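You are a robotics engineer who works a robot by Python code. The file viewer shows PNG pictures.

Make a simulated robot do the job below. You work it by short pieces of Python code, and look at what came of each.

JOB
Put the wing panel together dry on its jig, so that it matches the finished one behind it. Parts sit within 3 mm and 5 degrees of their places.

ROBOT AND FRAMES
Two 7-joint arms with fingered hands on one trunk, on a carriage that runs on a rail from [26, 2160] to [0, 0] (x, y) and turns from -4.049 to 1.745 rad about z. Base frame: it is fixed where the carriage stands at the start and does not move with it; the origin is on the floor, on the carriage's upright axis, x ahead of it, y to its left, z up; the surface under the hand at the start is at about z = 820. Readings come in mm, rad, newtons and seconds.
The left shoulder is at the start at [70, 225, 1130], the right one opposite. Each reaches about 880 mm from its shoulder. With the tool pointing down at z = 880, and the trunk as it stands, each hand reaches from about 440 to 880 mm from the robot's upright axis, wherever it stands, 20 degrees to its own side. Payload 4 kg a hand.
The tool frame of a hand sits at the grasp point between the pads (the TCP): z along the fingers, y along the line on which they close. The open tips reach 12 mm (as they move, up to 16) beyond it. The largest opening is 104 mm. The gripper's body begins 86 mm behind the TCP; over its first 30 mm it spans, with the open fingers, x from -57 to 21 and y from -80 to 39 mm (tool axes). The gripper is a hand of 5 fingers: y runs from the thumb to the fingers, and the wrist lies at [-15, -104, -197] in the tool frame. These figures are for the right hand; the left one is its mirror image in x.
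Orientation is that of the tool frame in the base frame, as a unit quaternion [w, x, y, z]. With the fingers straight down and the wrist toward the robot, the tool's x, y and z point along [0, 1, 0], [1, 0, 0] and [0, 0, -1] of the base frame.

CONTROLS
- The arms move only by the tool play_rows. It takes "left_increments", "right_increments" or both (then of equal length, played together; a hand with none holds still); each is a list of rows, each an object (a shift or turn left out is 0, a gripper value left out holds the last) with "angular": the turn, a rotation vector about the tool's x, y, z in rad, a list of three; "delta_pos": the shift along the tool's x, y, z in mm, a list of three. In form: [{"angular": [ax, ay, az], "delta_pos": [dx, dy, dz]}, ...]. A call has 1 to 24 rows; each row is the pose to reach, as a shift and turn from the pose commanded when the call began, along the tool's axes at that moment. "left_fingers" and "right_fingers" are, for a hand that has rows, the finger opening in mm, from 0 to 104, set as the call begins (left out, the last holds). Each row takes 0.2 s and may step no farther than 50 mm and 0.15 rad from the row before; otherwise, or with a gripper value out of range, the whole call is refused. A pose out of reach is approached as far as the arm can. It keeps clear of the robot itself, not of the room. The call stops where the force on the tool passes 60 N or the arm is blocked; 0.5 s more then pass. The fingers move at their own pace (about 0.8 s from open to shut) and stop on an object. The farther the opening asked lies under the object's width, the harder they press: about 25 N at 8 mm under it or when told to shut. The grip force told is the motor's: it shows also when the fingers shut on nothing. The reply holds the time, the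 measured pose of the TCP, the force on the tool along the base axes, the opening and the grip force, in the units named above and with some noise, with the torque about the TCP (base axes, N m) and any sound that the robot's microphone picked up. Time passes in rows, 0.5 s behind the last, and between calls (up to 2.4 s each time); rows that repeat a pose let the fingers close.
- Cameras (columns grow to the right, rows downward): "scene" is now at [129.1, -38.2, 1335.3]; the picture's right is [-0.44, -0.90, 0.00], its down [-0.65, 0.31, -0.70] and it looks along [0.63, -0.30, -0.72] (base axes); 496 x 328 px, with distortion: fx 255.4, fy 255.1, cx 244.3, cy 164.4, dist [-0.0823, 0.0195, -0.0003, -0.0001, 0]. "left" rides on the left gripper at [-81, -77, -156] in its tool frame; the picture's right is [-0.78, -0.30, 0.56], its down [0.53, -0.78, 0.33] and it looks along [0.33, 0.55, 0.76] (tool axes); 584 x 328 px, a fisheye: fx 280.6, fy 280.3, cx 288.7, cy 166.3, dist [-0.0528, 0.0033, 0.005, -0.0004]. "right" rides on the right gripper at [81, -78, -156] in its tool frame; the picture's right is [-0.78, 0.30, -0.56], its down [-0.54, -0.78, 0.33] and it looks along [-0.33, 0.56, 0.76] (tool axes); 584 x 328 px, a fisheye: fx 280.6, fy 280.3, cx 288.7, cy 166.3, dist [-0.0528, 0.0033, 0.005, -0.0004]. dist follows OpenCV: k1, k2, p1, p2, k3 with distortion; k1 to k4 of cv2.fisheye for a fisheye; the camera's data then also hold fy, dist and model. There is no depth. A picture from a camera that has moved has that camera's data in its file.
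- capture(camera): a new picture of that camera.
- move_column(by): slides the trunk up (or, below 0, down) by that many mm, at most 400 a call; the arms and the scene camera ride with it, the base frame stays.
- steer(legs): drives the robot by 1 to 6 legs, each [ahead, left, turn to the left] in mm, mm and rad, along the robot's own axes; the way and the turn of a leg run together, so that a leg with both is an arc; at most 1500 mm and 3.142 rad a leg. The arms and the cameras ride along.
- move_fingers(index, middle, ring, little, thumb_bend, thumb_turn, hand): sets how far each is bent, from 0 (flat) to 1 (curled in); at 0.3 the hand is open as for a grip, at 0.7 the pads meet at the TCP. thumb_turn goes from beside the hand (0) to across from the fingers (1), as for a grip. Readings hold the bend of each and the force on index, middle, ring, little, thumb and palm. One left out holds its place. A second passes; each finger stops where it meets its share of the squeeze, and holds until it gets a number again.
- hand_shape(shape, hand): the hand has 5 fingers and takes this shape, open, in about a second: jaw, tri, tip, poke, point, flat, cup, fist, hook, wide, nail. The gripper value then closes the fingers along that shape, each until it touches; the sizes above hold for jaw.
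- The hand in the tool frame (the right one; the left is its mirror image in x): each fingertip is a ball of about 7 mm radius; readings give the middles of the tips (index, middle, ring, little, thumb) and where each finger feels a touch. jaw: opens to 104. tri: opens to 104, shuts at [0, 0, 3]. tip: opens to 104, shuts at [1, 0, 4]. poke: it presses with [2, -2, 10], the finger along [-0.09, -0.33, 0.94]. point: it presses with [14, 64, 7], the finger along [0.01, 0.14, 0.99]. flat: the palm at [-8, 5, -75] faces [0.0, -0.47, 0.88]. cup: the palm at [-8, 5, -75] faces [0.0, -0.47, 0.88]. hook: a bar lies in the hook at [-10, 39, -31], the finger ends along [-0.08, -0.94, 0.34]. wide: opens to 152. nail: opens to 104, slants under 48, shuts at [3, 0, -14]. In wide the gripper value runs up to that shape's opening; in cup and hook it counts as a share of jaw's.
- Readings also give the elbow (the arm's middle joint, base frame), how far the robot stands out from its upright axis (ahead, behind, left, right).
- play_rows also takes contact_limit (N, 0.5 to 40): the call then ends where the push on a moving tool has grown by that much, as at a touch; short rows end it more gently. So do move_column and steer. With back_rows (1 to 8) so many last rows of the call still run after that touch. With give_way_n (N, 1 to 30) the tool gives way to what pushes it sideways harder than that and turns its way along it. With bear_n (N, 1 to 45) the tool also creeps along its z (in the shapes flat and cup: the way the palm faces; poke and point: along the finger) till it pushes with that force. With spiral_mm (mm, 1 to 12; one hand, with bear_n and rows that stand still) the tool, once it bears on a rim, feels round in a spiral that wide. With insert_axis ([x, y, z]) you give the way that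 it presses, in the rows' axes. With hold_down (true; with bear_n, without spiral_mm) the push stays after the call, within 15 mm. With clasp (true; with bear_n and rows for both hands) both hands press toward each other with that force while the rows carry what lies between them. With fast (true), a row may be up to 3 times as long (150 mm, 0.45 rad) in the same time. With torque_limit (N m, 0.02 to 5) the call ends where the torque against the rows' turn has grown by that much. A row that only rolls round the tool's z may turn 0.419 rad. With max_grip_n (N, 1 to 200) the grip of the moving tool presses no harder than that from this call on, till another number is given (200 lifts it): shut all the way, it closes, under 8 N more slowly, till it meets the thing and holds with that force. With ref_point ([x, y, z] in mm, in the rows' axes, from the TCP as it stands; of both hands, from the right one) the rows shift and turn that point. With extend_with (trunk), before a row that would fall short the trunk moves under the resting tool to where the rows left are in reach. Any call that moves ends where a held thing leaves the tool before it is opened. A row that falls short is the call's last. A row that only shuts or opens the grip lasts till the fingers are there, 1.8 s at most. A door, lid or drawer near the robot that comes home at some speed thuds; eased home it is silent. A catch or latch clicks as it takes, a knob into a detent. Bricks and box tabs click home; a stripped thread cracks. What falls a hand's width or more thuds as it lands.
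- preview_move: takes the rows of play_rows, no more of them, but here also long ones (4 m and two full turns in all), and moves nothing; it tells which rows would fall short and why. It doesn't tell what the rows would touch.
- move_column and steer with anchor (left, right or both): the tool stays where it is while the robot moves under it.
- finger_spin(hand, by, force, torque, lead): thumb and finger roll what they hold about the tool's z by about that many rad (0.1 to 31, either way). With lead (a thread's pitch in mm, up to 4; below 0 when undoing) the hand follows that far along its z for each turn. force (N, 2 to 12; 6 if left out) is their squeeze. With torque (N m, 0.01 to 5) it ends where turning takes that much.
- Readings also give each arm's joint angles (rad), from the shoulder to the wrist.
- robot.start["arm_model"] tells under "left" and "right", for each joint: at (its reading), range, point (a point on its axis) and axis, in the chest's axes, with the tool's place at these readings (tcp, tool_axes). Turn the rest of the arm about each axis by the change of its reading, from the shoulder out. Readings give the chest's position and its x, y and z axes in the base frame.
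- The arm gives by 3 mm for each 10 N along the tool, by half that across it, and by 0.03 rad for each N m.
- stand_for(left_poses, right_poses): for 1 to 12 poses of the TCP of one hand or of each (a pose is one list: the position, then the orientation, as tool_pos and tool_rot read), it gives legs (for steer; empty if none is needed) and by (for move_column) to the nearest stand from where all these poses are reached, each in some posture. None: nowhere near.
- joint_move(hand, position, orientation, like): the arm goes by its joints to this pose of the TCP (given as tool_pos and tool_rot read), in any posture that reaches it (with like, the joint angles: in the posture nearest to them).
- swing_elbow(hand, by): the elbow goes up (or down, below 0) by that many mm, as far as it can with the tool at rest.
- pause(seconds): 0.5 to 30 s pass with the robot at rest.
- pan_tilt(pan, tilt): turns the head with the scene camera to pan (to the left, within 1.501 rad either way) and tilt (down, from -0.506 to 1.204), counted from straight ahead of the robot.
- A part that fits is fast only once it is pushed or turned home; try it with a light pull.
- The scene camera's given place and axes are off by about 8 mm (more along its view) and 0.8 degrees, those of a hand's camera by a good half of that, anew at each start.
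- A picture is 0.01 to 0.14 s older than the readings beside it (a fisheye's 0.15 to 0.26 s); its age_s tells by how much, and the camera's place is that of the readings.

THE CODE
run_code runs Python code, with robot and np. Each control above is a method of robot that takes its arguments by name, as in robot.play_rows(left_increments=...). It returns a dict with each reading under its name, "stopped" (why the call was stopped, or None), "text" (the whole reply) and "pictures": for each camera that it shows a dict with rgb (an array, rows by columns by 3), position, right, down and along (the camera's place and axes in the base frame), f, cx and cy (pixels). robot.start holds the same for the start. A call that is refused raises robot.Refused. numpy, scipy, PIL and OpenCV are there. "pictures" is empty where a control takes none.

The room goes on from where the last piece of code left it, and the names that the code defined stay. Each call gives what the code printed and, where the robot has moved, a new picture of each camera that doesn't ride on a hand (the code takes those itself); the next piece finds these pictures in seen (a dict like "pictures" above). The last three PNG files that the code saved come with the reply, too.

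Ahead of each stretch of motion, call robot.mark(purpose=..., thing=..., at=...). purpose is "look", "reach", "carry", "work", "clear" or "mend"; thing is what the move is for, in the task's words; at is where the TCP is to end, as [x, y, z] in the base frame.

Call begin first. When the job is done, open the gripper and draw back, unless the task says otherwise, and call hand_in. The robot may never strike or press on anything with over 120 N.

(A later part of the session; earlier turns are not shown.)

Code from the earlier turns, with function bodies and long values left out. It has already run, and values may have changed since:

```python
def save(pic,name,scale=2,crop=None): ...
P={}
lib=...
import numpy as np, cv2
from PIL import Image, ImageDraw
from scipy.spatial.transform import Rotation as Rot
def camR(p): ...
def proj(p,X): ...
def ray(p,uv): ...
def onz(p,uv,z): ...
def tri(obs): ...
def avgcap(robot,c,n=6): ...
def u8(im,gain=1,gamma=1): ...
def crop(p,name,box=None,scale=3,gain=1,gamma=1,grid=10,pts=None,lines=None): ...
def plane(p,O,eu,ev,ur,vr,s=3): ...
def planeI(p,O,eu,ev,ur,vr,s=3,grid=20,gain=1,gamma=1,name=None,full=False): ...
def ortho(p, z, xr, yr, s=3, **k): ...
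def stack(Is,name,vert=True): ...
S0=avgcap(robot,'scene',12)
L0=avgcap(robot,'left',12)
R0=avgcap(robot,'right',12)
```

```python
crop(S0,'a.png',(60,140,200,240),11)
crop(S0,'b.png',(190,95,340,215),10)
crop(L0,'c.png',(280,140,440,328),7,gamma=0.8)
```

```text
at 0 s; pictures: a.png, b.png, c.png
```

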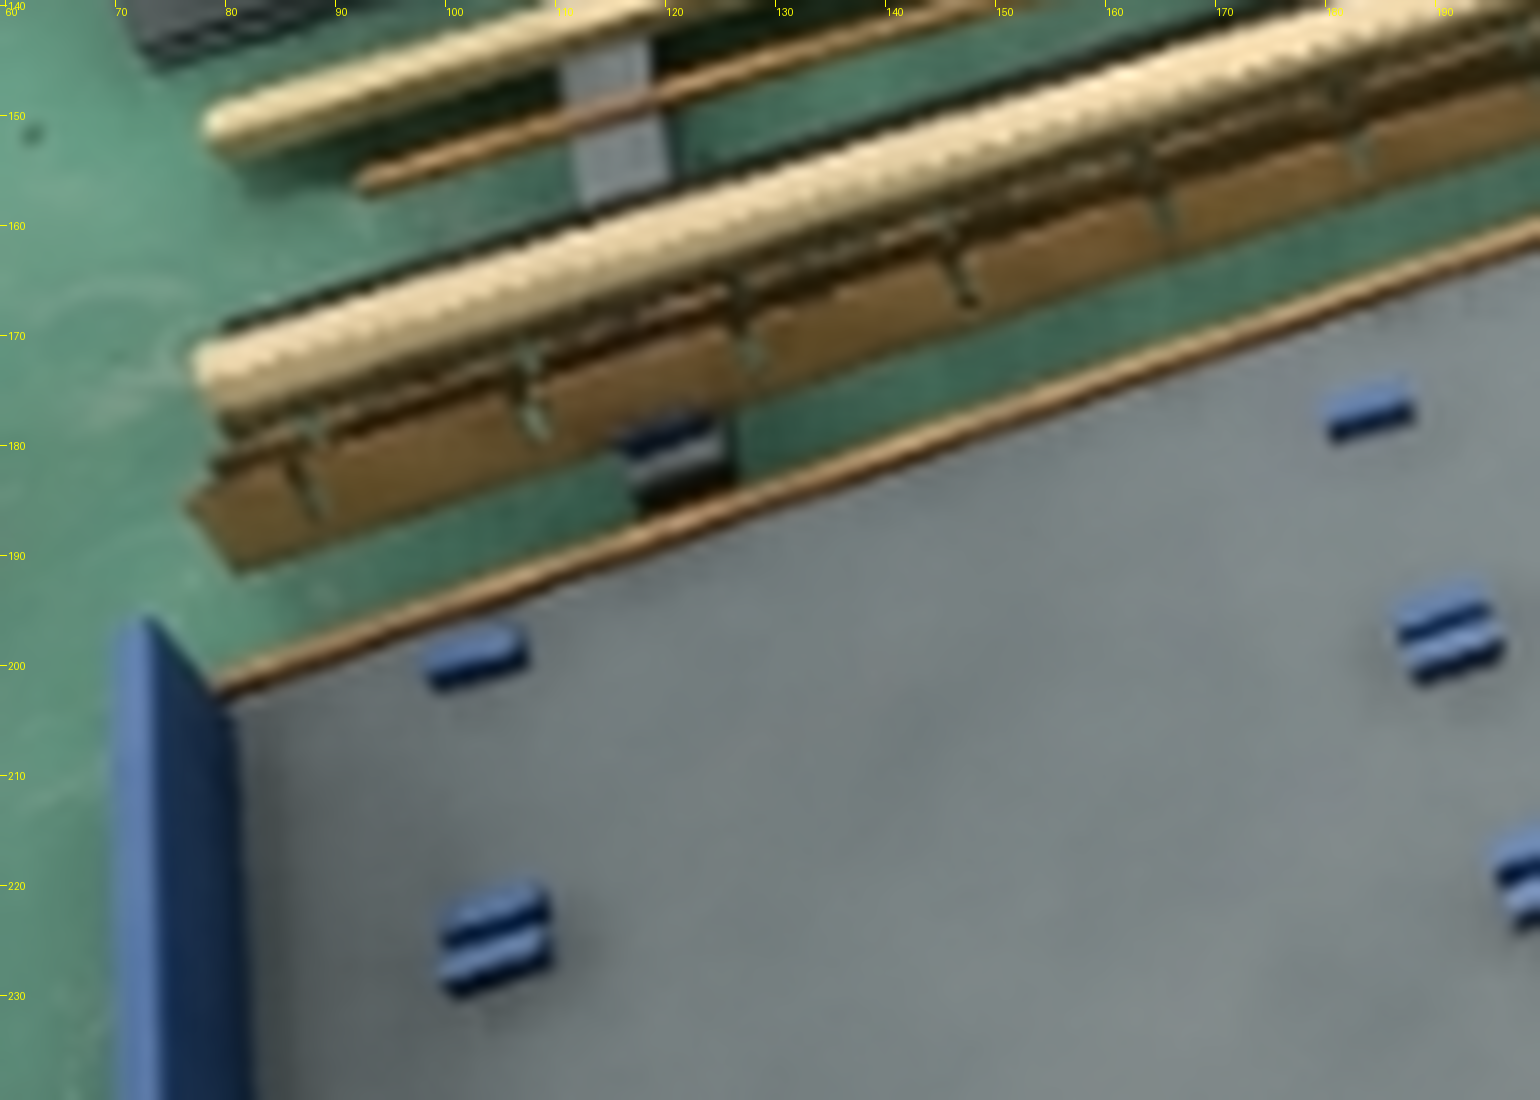

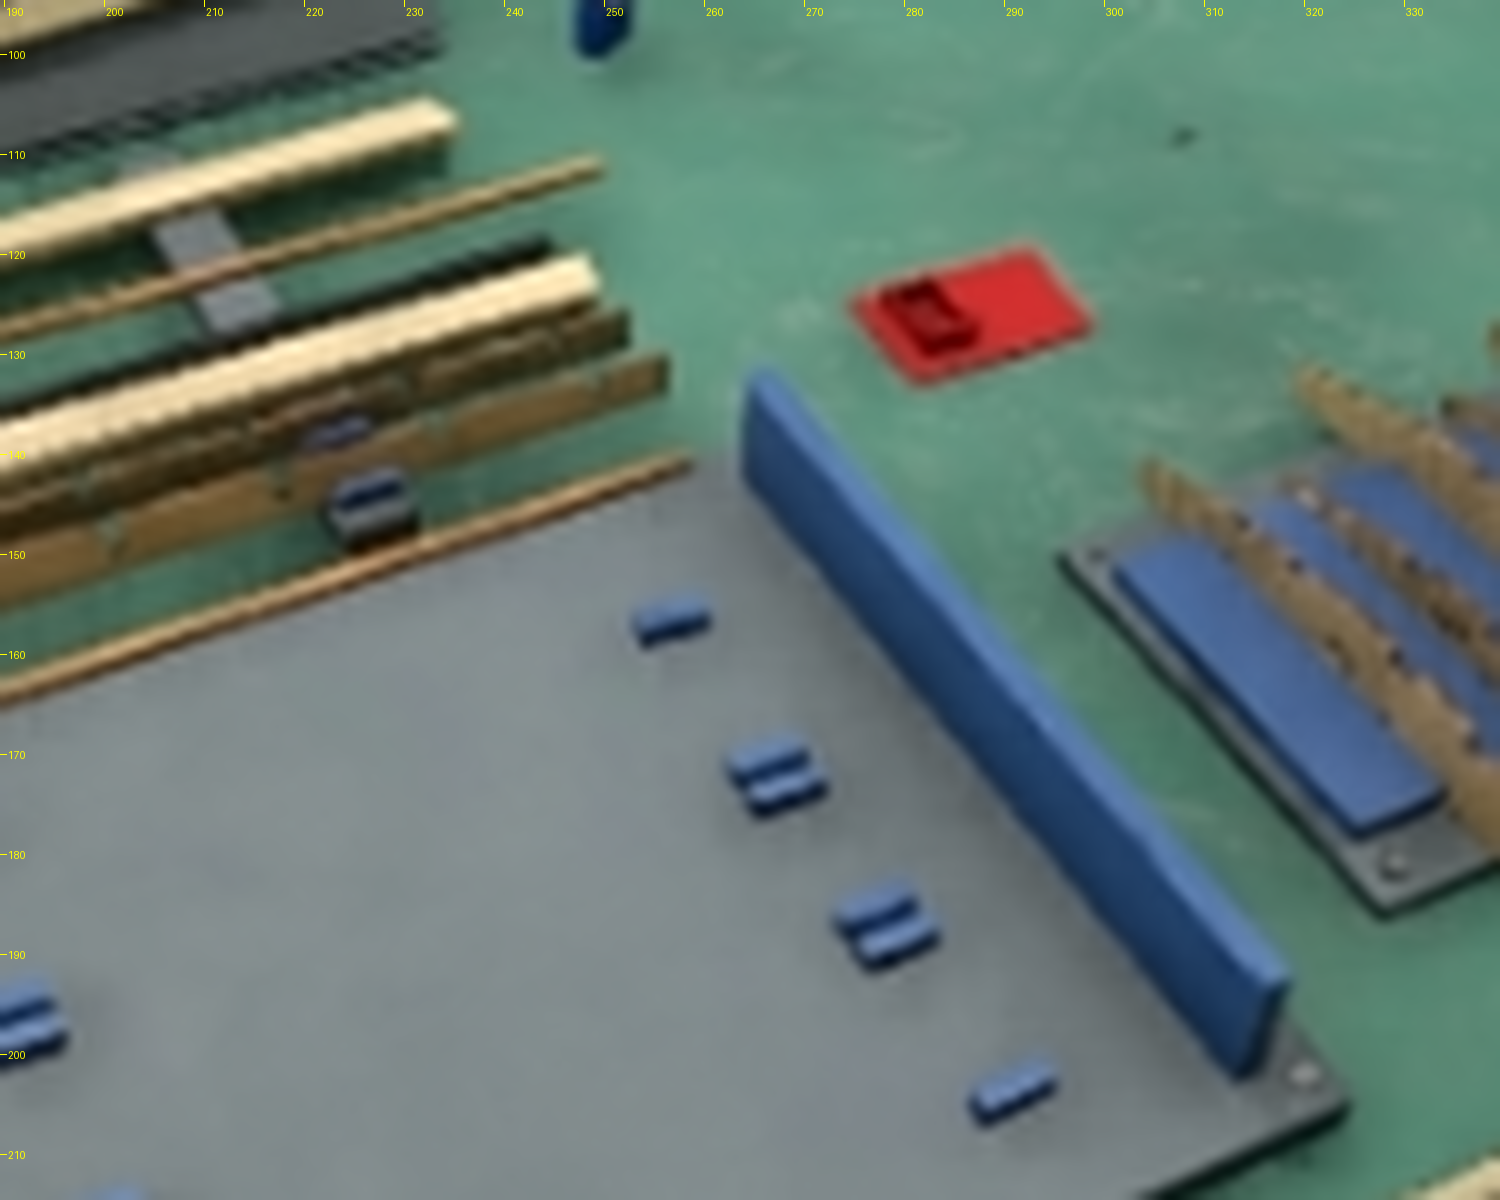

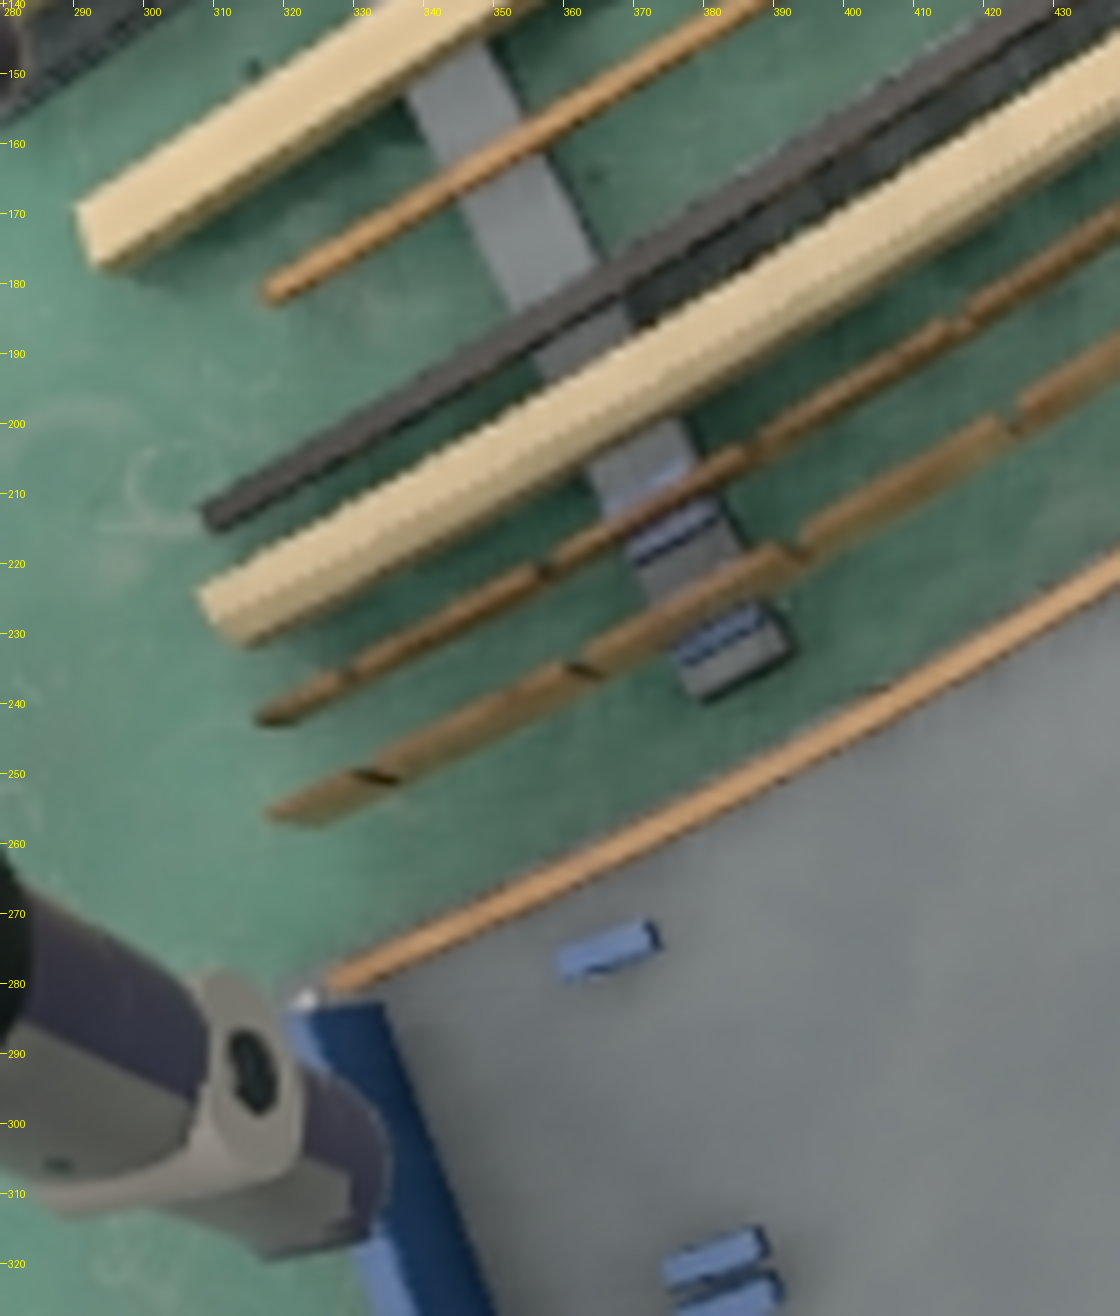

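```python
crop(L0,'a.png',(440,0,584,160),8,gamma=0.8)
crop(R0,'b.png',(100,0,290,180),7,gamma=0.8)
crop(S0,'c.png',(60,200,230,328),9)
```

```text
at 0 s; pictures: a.png, b.png, c.png
```

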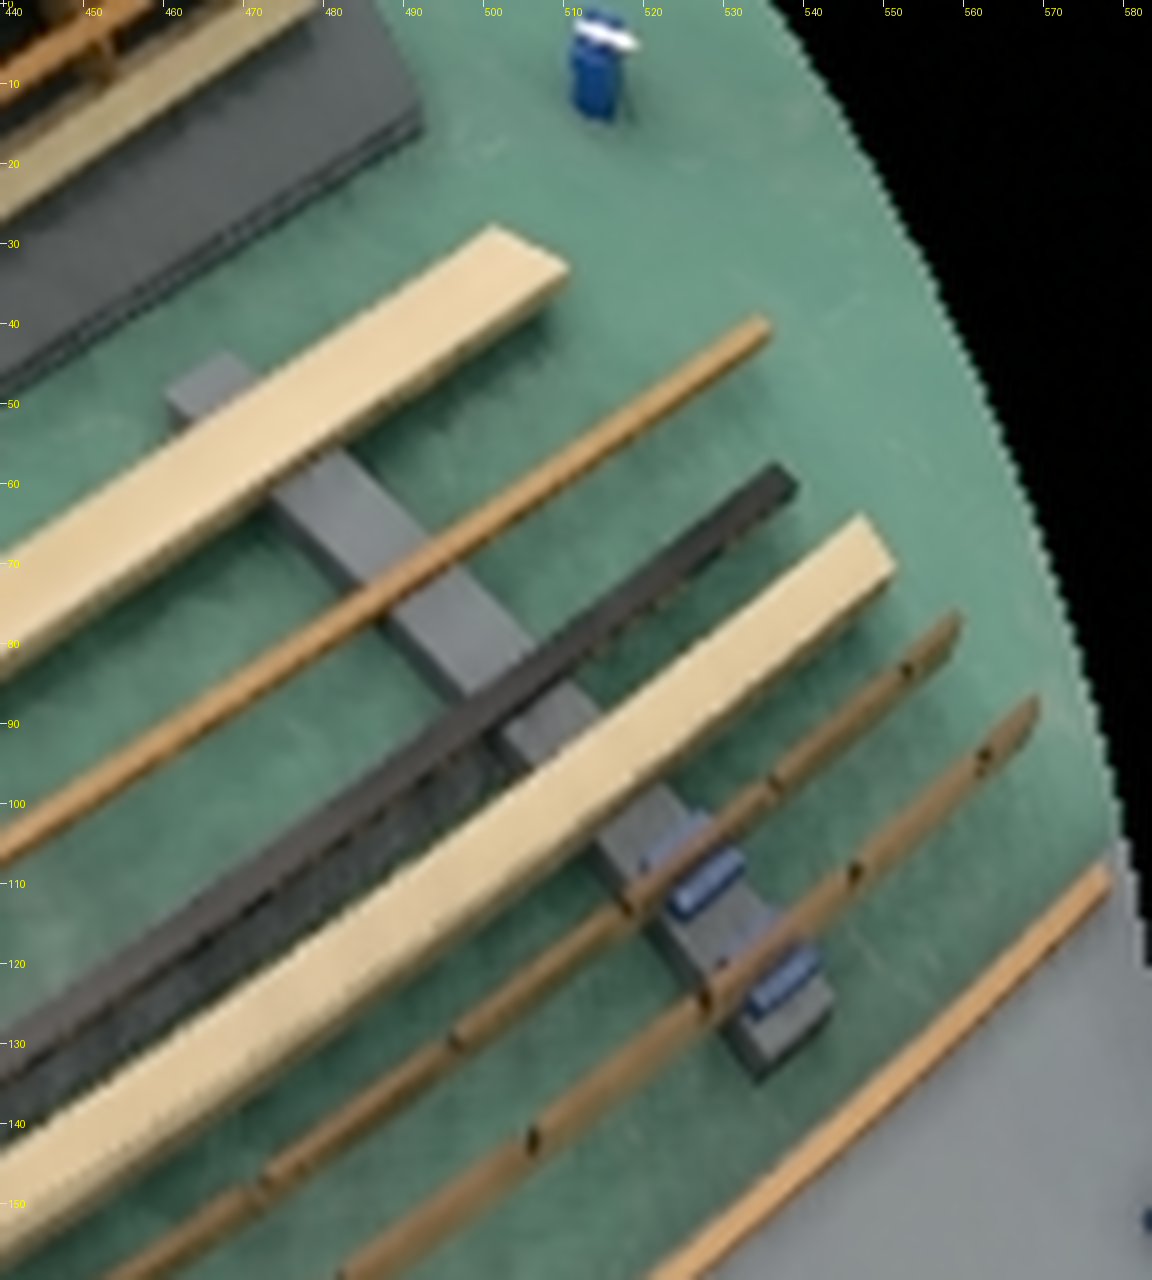

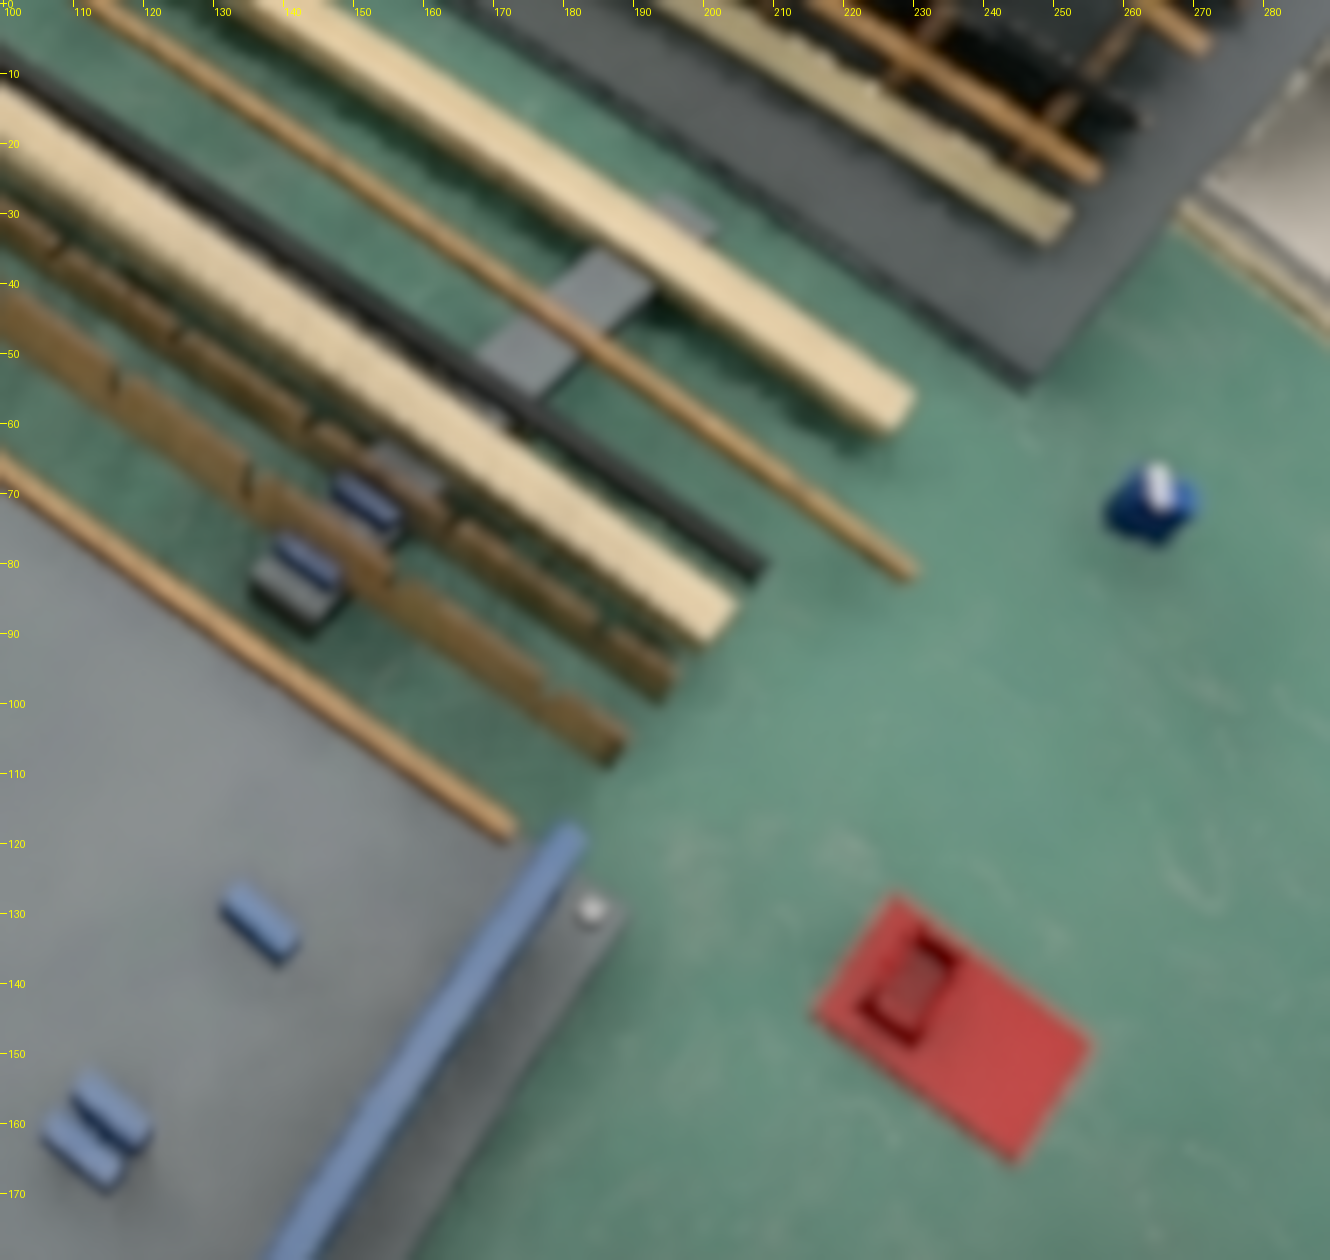

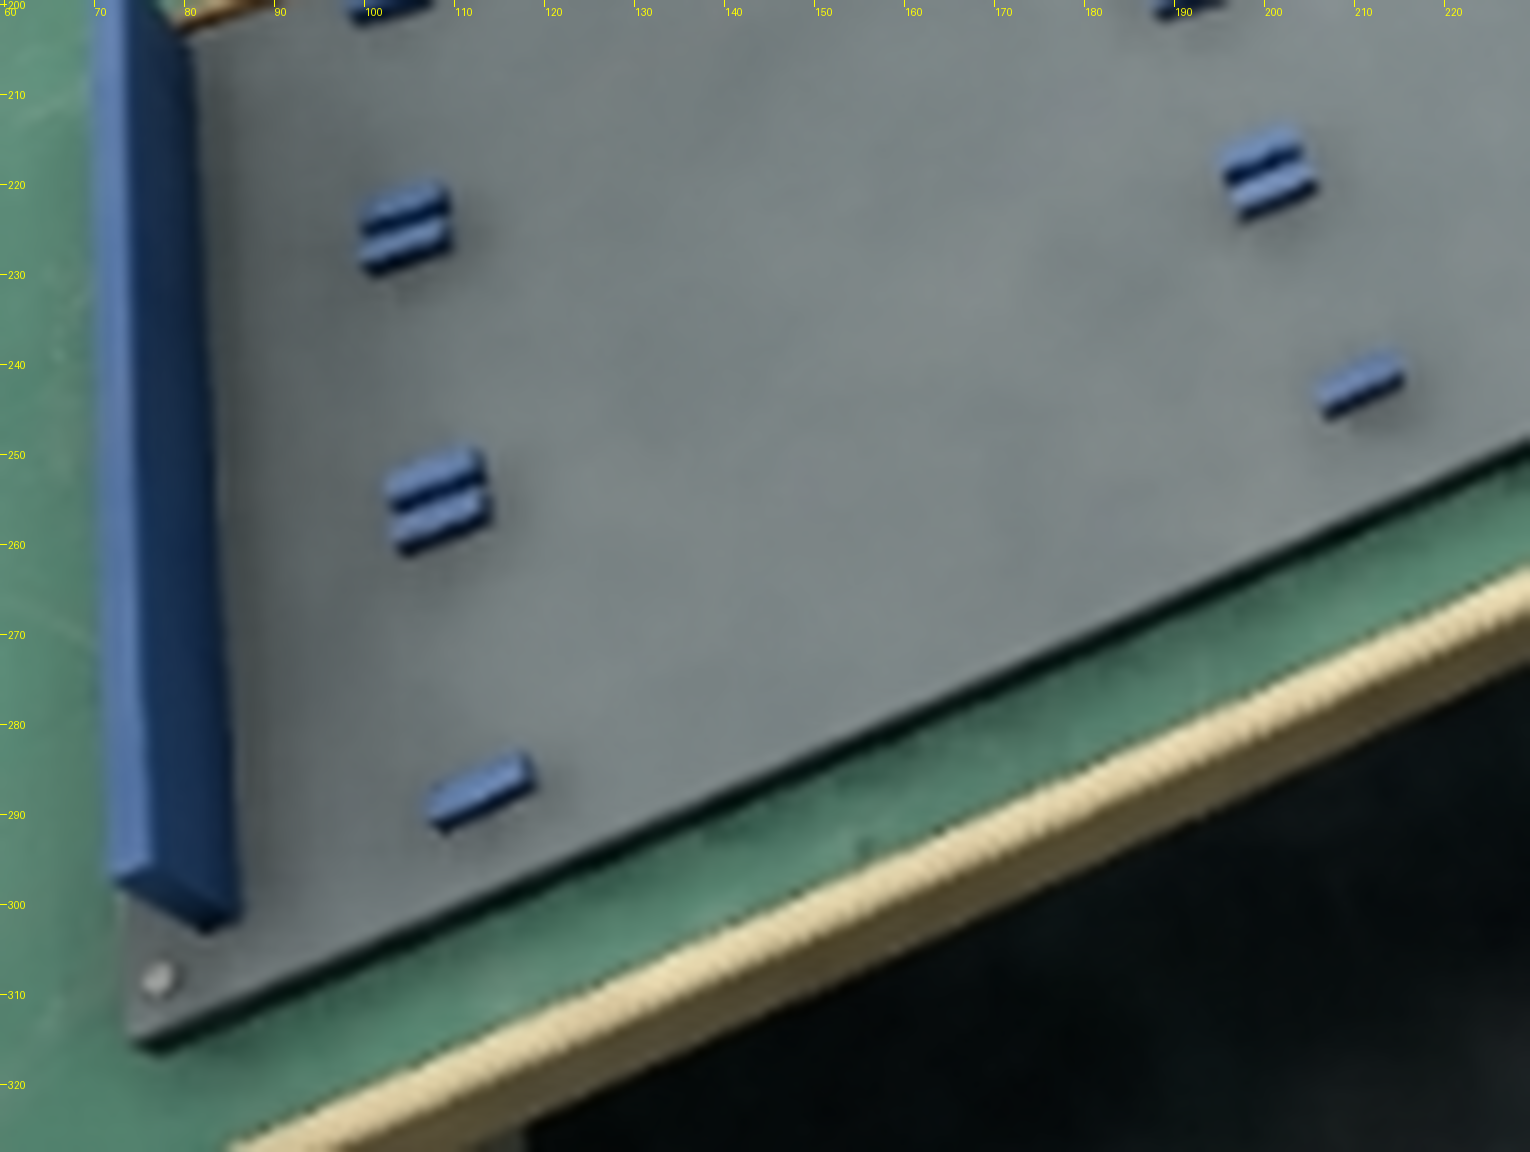

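```python
crop(R0,'a.png',(0,40,200,290),5,gamma=0.8)
crop(L0,'b.png',(350,190,584,328),6,gamma=0.8)
crop(R0,'c.png',(130,90,360,328),5,gamma=0.8)
```

```text
at 0 s; pictures: a.png, b.png, c.png
```

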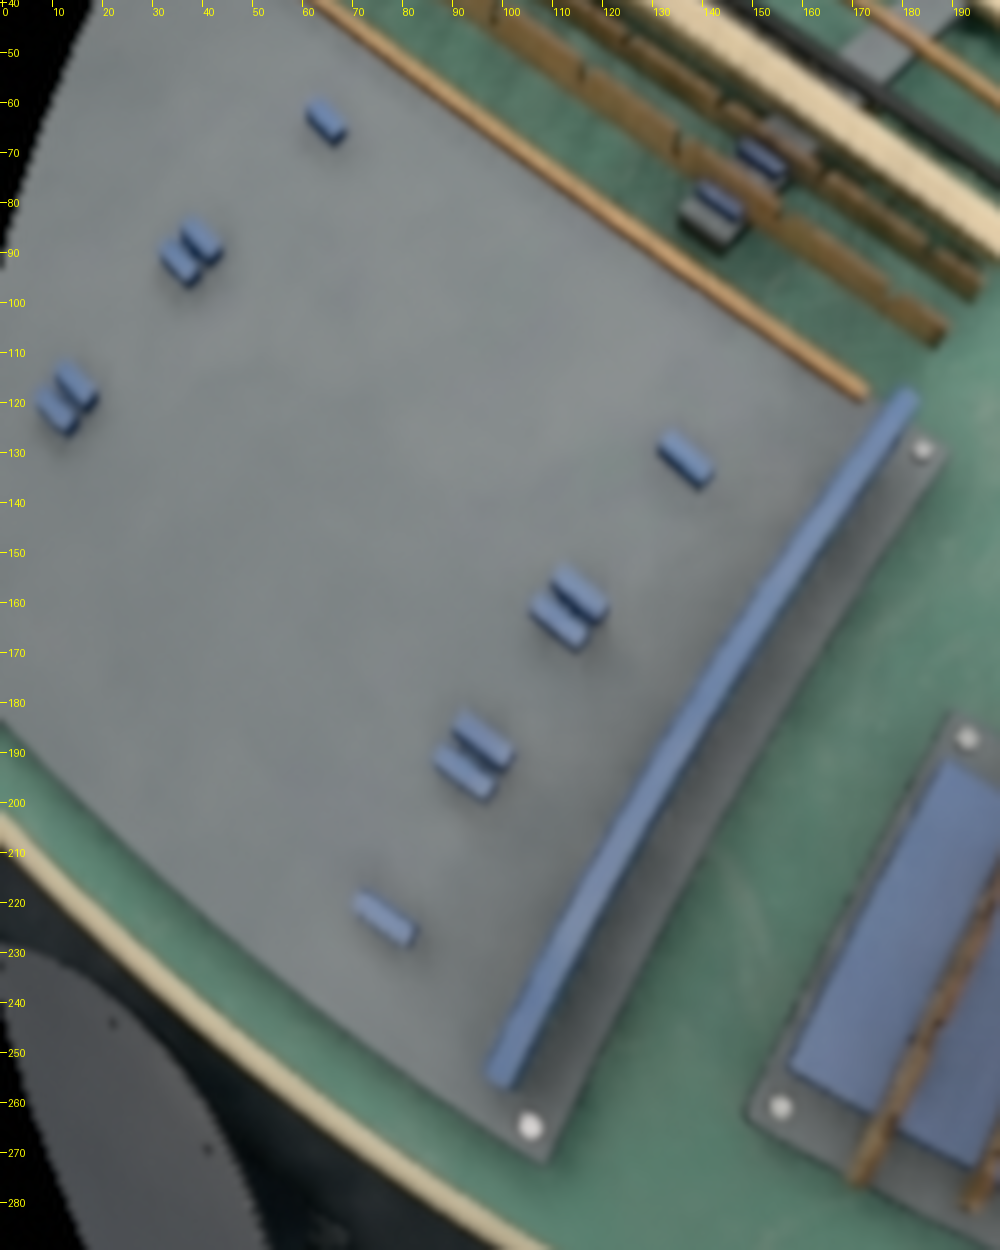

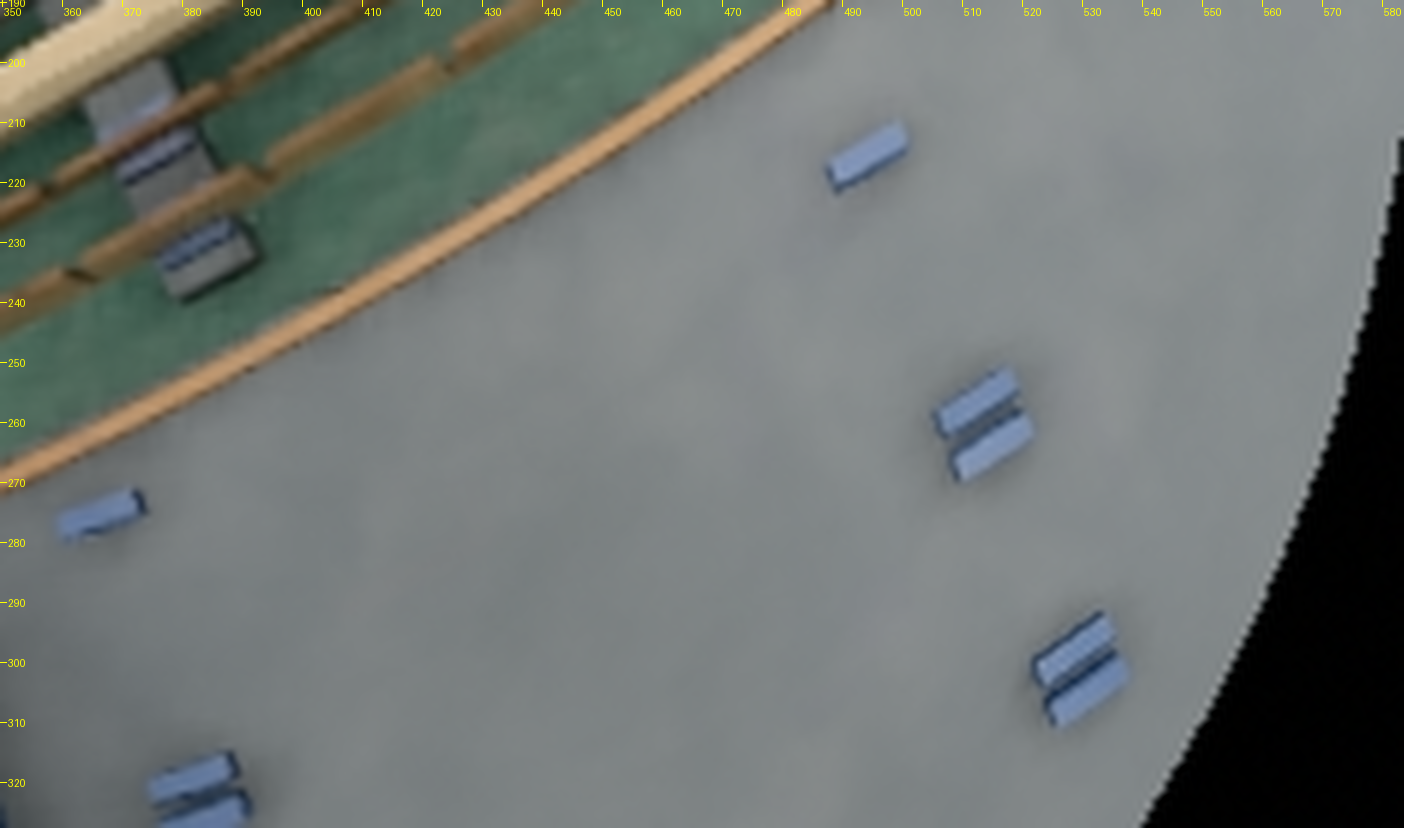

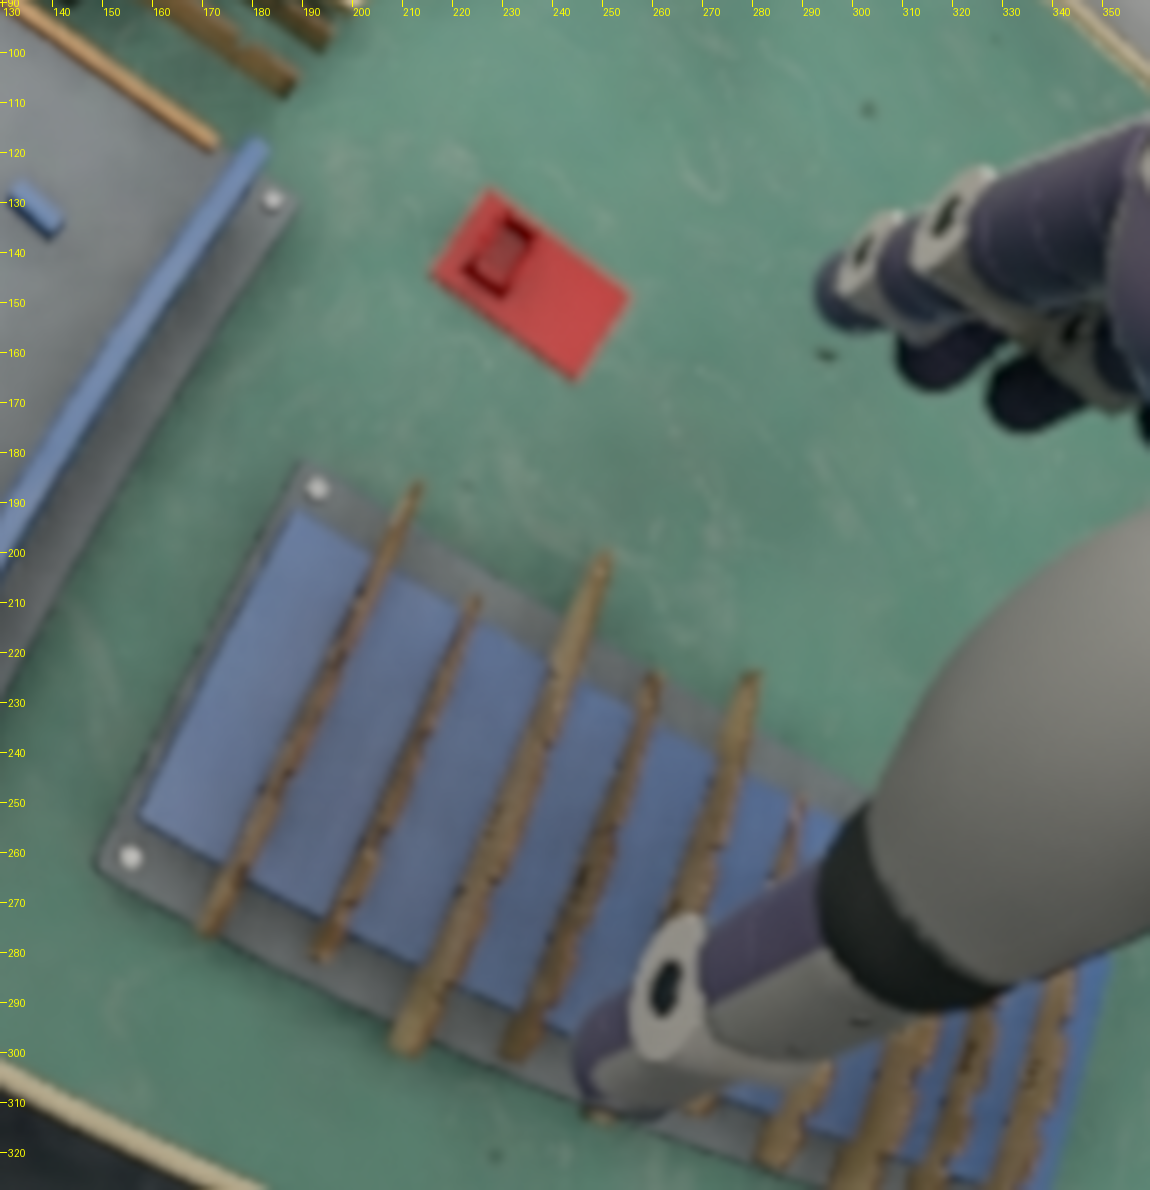

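```python
lib2=r'''
from scipy.optimize import least_squares
from scipy import ndimage as ndi
def bluecen(p,uv,r=12):
    im=np.asarray(p['rgb'],np.float32);u,v=int(round(uv[0])),int(round(uv[1]))
    x0,y0=max(u-r,0),max(v-r,0);w=im[y0:v+r+1,x0:u+r+1]
    b=(w[...,2]-w[...,0]);bg=np.median(np.concatenate([b[0],b[-1],b[:,0],b[:,-1]]))
    b=b-bg;m=np.clip((b-8)/22,0,1)
    lab,n=ndi.label(ndi.binary_closing(m>0.2,iterations=1)|(m>0.05))
    if n==0: return None
    Y,X=np.mgrid[:m.shape[0],:m.shape[1]]
    return np.array([(m*X).sum()/m.sum()+x0,(m*Y).sum()/m.sum()+y0])
def spotcen(p,uv,r=4,sign=1):
    im=np.asarray(p['rgb'],np.float32).mean(2)*sign
    for it in range(2):
        u,v=int(round(uv[0])),int(round(uv[1]));x0,y0=max(u-r,0),max(v-r,0);w=im[y0:v+r+1,x0:u+r+1]
        bg=np.median(w);m=np.clip((w-bg)/(w.max()-bg)-0.35,0,0.4)
        Y,X=np.mgrid[:m.shape[0],:m.shape[1]]
        uv=np.array([(m*X).sum()/m.sum()+x0,(m*Y).sum()/m.sum()+y0])
    return uv
CAL={'scene':np.zeros(6),'left':np.zeros(6),'right':np.zeros(6)}
def corr(p,e=None,extra=None):
    if e is None: e=CAL[p['cam']]
    if extra is None: extra=p.get('extra')
    q=dict(p);R=camR(p)
    pos=p['position']+e[:3]@R
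    R=Rot.from_rotvec(e[3:]).as_matrix().T@R
    if extra is not None:
        pos=pos+extra[:3];R=R@Rot.from_rotvec(extra[3:]).as_matrix().T
    q['position']=pos;q['right'],q['down'],q['along']=R;q['extra']=None
    return q
'''
open('lib2.py','w').write(lib2);exec(lib2)
S0['cam']='scene';L0['cam']='left';R0['cam']='right'
V={'S0':S0,'L0':L0,'R0':R0}
OBS={} # (view,point)->(uv,sigma)
def addb(v,d,r):
    for k,uv in d.items():
        c=bluecen(V[v],uv,r);OBS[(v,k)]=(c,0.3)
        if np.abs(c-uv).max()>0.6: print(v,k,c,uv)
addb('S0',dict(F0=(112.9,287.4),A0=(108.3,255.2),B0=(104.7,224.7),T0=(102.8,199.3),F1=(210.7,242.2),A1=(200.6,218.7),B1=(191.1,197.0),T1=(183.9,176.8),F2=(290.9,203.8),A2=(278.3,187.0),B2=(267.2,172.1),T2=(256.8,156.5)),8)
addb('R0',dict(F2=(76.5,223.0),A2=(94.3,190.4),B2=(113.3,160.9),T2=(136.6,131.3),T1=(64.8,63.9),B1=(37.8,90.0),A1=(12.9,119.4)),11)
addb('L0',dict(T0=(366.3,275.4),T1=(494.3,215.5),B1=(513.7,260.0),A1=(529.6,301.2)),12)
def addm(v,d,s=0.5):
    for k,uv in d.items(): OBS[(v,k)]=(np.array(uv,float),s)
addm('S0',dict(sNL=(76.7,308.2),sNR=(319.9,202.0),rNL=(328.8,181.1),rFL=(299.3,150.1),spA=(307.8,108.2),spB=(62.4,151.7),trFL=(274.3,125.1),trFR=(292.7,119.2),trNR=(299,127.5),trNL=(281.5,133.2),
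  s2R=(249.8,111.2),s2L=(91.8,156.3),s1R=(258.9,140.8),teRF=(233,104.2),teRN=(235.5,106.8),bdR=(233.7,99.0),bdL=(72.8,144.2),w1Lt=(76.3,185.6),w1Lb=(81.3,191.7),w1Rt=(256.3,130),w1Rb=(256.5,133.7),
  rLE_R=(225.3,86.3),rs1R=(223.9,80.1),rs2R=(220.0,64.3),rs2L=(68.7,95.0),horn=(116.5,91.6)))
addm('R0',dict(sNR=(105.6,264.7),sFR=(184.1,129.4),rNL=(155.7,260.8),rFL=(193.1,186.9),spA=(294.9,160.5),trNL=(215,144),trFL=(227.5,126.8),trFR=(255.8,149),trNR=(244.5,166),
  s2R=(230.0,81.6),s1R=(173.0,118.6),teRF=(230.3,55.7),teRN=(226.6,61.8),bdR=(247,53.5),w1Rt=(189.3,105.5),w1Rb=(186.7,109.2),rLE_R=(251.3,32.0),rs1R=(256.3,24.6),rs2R=(271.6,6.6)),0.6)
addm('L0',dict(spB=tuple(spotcen(L0,(268,171.5),4,-1)),s2R=(535.2,39.6),s2L=(317,181.9),s1R=(577.7,108.7),teRF=(501.3,27.6),teRN=(510.8,32.9),bdR=(492.3,13.5),w1Lt=(317.3,255.9),w1Lb=(325.5,257),w1Rt=(569.3,86.8),rs2L=(235.2,101.3),horn=(317.3,57.2)))
PTS={}
def BA(verbose=True,zpri={},pose_sig=(0.25,0.0012)):
    names=sorted({k for v,k in OBS if sum(1 for vv,kk in OBS if kk==k)>=2 or k in zpri})
    views=sorted({v for v,k in OBS})
    X0=[]
    for k in names:
        o=[(corr(V[v]),OBS[(v,kk)][0]) for v,kk in OBS if kk==k]
        X0.append(PTS[k] if k in PTS else (tri(o)[0] if len(o)>1 else onz(o[0][0],o[0][1],zpri[k][0])))
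    cams=['scene','left','right'];idx={k:i for i,k in enumerate(names)}
    byv={v:[(idx[k],OBS[(vv,k)][0],OBS[(vv,k)][1],k) for vv,k in OBS if vv==v and k in idx] for v in views}
    nv=len(views)
    def res(x,det=False):
        E=x[:18].reshape(3,6);Ex=x[18:18+6*nv].reshape(nv,6);X=x[18+6*nv:].reshape(-1,3);r=[];dd={}
        for j,v in enumerate(views):
            if not byv[v]: continue
            p=corr(V[v],E[cams.index(V[v]['cam'])],Ex[j])
            i=[o[0] for o in byv[v]];uv=np.array([o[1] for o in byv[v]]);s=np.array([o[2] for o in byv[v]])
            d=proj(p,X[i])-uv;r.append((d/s[:,None]).ravel())
            if det: dd[v]={o[3]:d[n] for n,o in enumerate(byv[v])}
        if det: return dd
        r.append(E[0]/np.array([6,6,10,.01,.01,.01]));r.append((E[1:]/np.array([3,3,5,.006,.006,.006])).ravel())
        r.append((Ex/np.repeat(pose_sig,3)).ravel())
        r.append(np.array([(X[idx[k],2]-z)/s for k,(z,s) in zpri.items() if k in idx]))
        for grp in SAMEZ:
            z=X[[idx[k] for k in grp if k in idx],2]
            if len(z)>1: r.append((z-z.mean())/0.3)
        return np.concatenate(r)
    x0=np.concatenate([np.concatenate([CAL[c] for c in cams]),np.zeros(6*nv),np.ravel(X0)])
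    sc=np.concatenate([np.tile([1,1,1,.002,.002,.002],3+nv),np.ones(3*len(names))])
    s=least_squares(res,x0,x_scale=sc,loss='soft_l1',f_scale=2.0)
    x=s.x
    for i,c in enumerate(cams): CAL[c]=x[6*i:6*i+6]
    for j,v in enumerate(views): V[v]['extra']=x[18+6*j:24+6*j]
    X=x[18+6*nv:].reshape(-1,3)
    cov=np.linalg.inv(s.jac.T@s.jac);sd=np.sqrt(np.diag(cov))
    for k in names: PTS[k]=X[idx[k]]
    if verbose:
        for i,c in enumerate(cams): print(c,CAL[c][:3],np.degrees(CAL[c][3:]),'sd',sd[6*i:6*i+3],np.degrees(sd[6*i+3:6*i+6]))
        dd=res(x,True)
        for v in dd:
            a=np.array(list(dd[v].values()));print(v,'rms',np.sqrt((a**2).mean()).round(2),{k:d.round(1).tolist() for k,d in dd[v].items() if np.abs(d).max()>0.9},V[v]['extra'][:3],np.degrees(V[v]['extra'][3:]))
        if verbose>1 or verbose is True:
            for k in names: print(k,PTS[k],sd[18+6*nv+3*idx[k]:][:3])
SAMEZ=[['F0','F1','F2','T0','T1','T2'],['A0','A1','A2','B0','B1','B2'],['spA','spB'],['trFL','trFR','trNL','trNR'],['sNL','sNR','sFR','sFL']]
BA(zpri={'spA':(820,3),'spB':(820,3),**{k:(828,20) for k in ['F0','F1','A0','B0','sNL','sFR']}})
```

```text
S0 A0 [107.97 254.37] (108.3, 255.2)
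S0 F1 [210.54 241.48] (210.7, 242.2)
S0 A1 [200.12 217.99] (200.6, 218.7)
S0 B1 [190.87 196.25] (191.1, 197.0)
S0 F2 [290.63 203.16] (290.9, 203.8)
R0 T1 [64.68 63.24] (64.8, 63.9)
R0 B1 [37.53 89.32] (37.8, 90.0)
R0 A1 [ 12.61 118.69] (12.9, 119.4)
scene [ 3.33 10.64 -2.51] [-0.47 -0.58  0.93] sd [3.19 3.44 4.14] [0.26 0.24 0.21]
left [-0.51  0.29  7.91] [-0.31  0.01 -0.04] sd [2.69 2.45 3.14] [0.27 0.26 0.24]
right [1.33 0.13 1.66] [-0.09  0.17  0.15] sd [2.66 2.53 3.12] [0.25 0.25 0.24]
L0 rms 0.2 {'rs2L': [1.0, -0.1]} [ 0.01  0.01 -0.01] [0.   0.01 0.01]
R0 rms 0.17 {} [ 0.   -0.01  0.  ] [-0.   -0.   -0.01]
S0 rms 0.94 {'rs2L': [-7.9, -0.2]} [-0.01 -0.   -0.01] [ 0.01  0.   -0.  ]
A0 [439.21 126.11 842.74] [3.28 3.49 3.28]
A1 [437.58 -74.09 842.75] [3.05 2.6  3.27]
A2 [ 435.88 -274.11  842.77] [3.03 2.58 3.27]
B0 [517.32 125.48 842.74] [3.51 3.5  3.28]
B1 [504.13 -74.69 842.74] [3.12 2.61 3.26]
B2 [ 490.7  -274.55  842.75] [3.11 2.61 3.27]
F0 [367.75 126.09 842.5 ] [3.17 3.5  3.25]
F1 [374.48 -74.59 842.5 ] [3.   2.64 3.25]
F2 [ 380.82 -274.45  842.49] [3.02 2.58 3.25]
T0 [594.34 122.82 842.49] [3.47 3.44 3.24]
T1 [573.49 -77.81 842.51] [3.26 2.64 3.23]
T2 [ 553.19 -277.72  842.51] [3.25 2.67 3.24]
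bdR [ 866.13 -350.55  829.08] [5.36 3.72 4.21]
horn [897.84  15.59 947.13] [8.17 3.36 5.42]
rFL [ 533.08 -404.83  827.66] [3.67 3.36 4.59]
rLE_R [ 881.09 -327.69  877.27] [7.02 3.53 4.7 ]
rNL [ 398.79 -403.28  831.85] [3.25 3.23 4.29]
rs1R [ 885.54 -326.18  898.92] [7.02 3.51 4.51]
rs2L [895.06 158.97 981.4 ] [9.06 5.29 5.11]
rs2R [ 911.03 -326.35  945.41] [7.3  3.51 4.22]
s1R [ 610.75 -315.06  839.15] [3.55 2.96 3.6 ]
s2L [772.75 138.61 838.16] [4.96 3.99 4.62]
s2R [ 754.4  -359.37  840.02] [4.41 3.4  3.81]
sFR [ 607.1  -341.54  837.88] [3.99 3.09 4.  ]
sNL [359.05 194.53 837.88] [3.61 4.15 4.  ]
sNR [ 354.16 -339.48  837.89] [3.2  2.87 3.98]
spA [ 700.95 -559.82  820.42] [4.3  4.29 2.05]
spB [863.42 231.13 820.42] [5.04 4.44 2.05]
teRF [ 819.12 -325.34  838.41] [4.86 3.43 3.93]
teRN [ 795.63 -327.4   841.04] [4.67 3.39 3.89]
trFL [ 671.39 -405.13  823.78] [4.29 3.51 3.94]
trFR [ 667.13 -473.55  823.8 ] [4.36 3.97 3.95]
trNL [ 625.26 -402.1   823.8 ] [3.97 3.41 3.94]
trNR [ 622.01 -467.93  823.79] [4.03 3.84 3.94]
w1Lb [650.54 174.51 834.57] [3.89 3.93 4.03]
w1Lt [651.7  175.79 858.62] [3.84 3.91 3.88]
w1Rb [ 643.1  -324.58  838.  ] [4.26 3.05 4.38]
w1Rt [ 644.55 -325.12  850.  ] [3.69 3.02 3.55]
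at 0 s; pictures: none, as the robot has not moved
```

```python
def onplane(p,uv,O,n):
    d=ray(p,uv);t=((np.array(O)-p['position'])@n)/(d@n)
    return p['position']+d*np.asarray(t)[...,None]
S=corr(S0);L=corr(L0);R=corr(R0)
ey=np.array([0.0083,1,0]);ey/=np.linalg.norm(ey);ex=np.array([ey[1],-ey[0],0])
tr=onplane(S,(214.5,18.7),PTS['bdR'],ey);print(tr, tr-PTS['bdR'])
bl=onz(S,(72.8,144.2),829);print(bl,onz(L,(278.5,157),829))
tl=onplane(L,(182.7,54.7),bl,ey);print(tl,tl-bl)
up=tr-PTS['bdR'];print(np.degrees(np.arctan2(up[2],up[0])),np.linalg.norm(up))
up/=np.linalg.norm(up);nrm=np.cross(up,ey);print(nrm)
O=PTS['bdR']-ey*PTS['bdR'][1]
I1=planeI(S,O+nrm*18,ey,up,(220,-380),(300,0),2.6,gamma=0.7)
I2=planeI(L,O+nrm*18,ey,up,(220,-380),(300,0),2.6,gamma=0.7)
I1.save('a.png');I2.save('b.png')
```

```text
[ 996.35 -351.63 1066.98] [130.23  -1.08 237.9 ]
[873.68 196.81 829.  ] [871.99 194.08 829.  ]
[1012.66  195.66 1063.26] [138.98  -1.15 234.26]
61.30338067413539 271.2143516472117
[-0.88  0.01  0.48]
at 0 s; pictures: a.png, b.png
```

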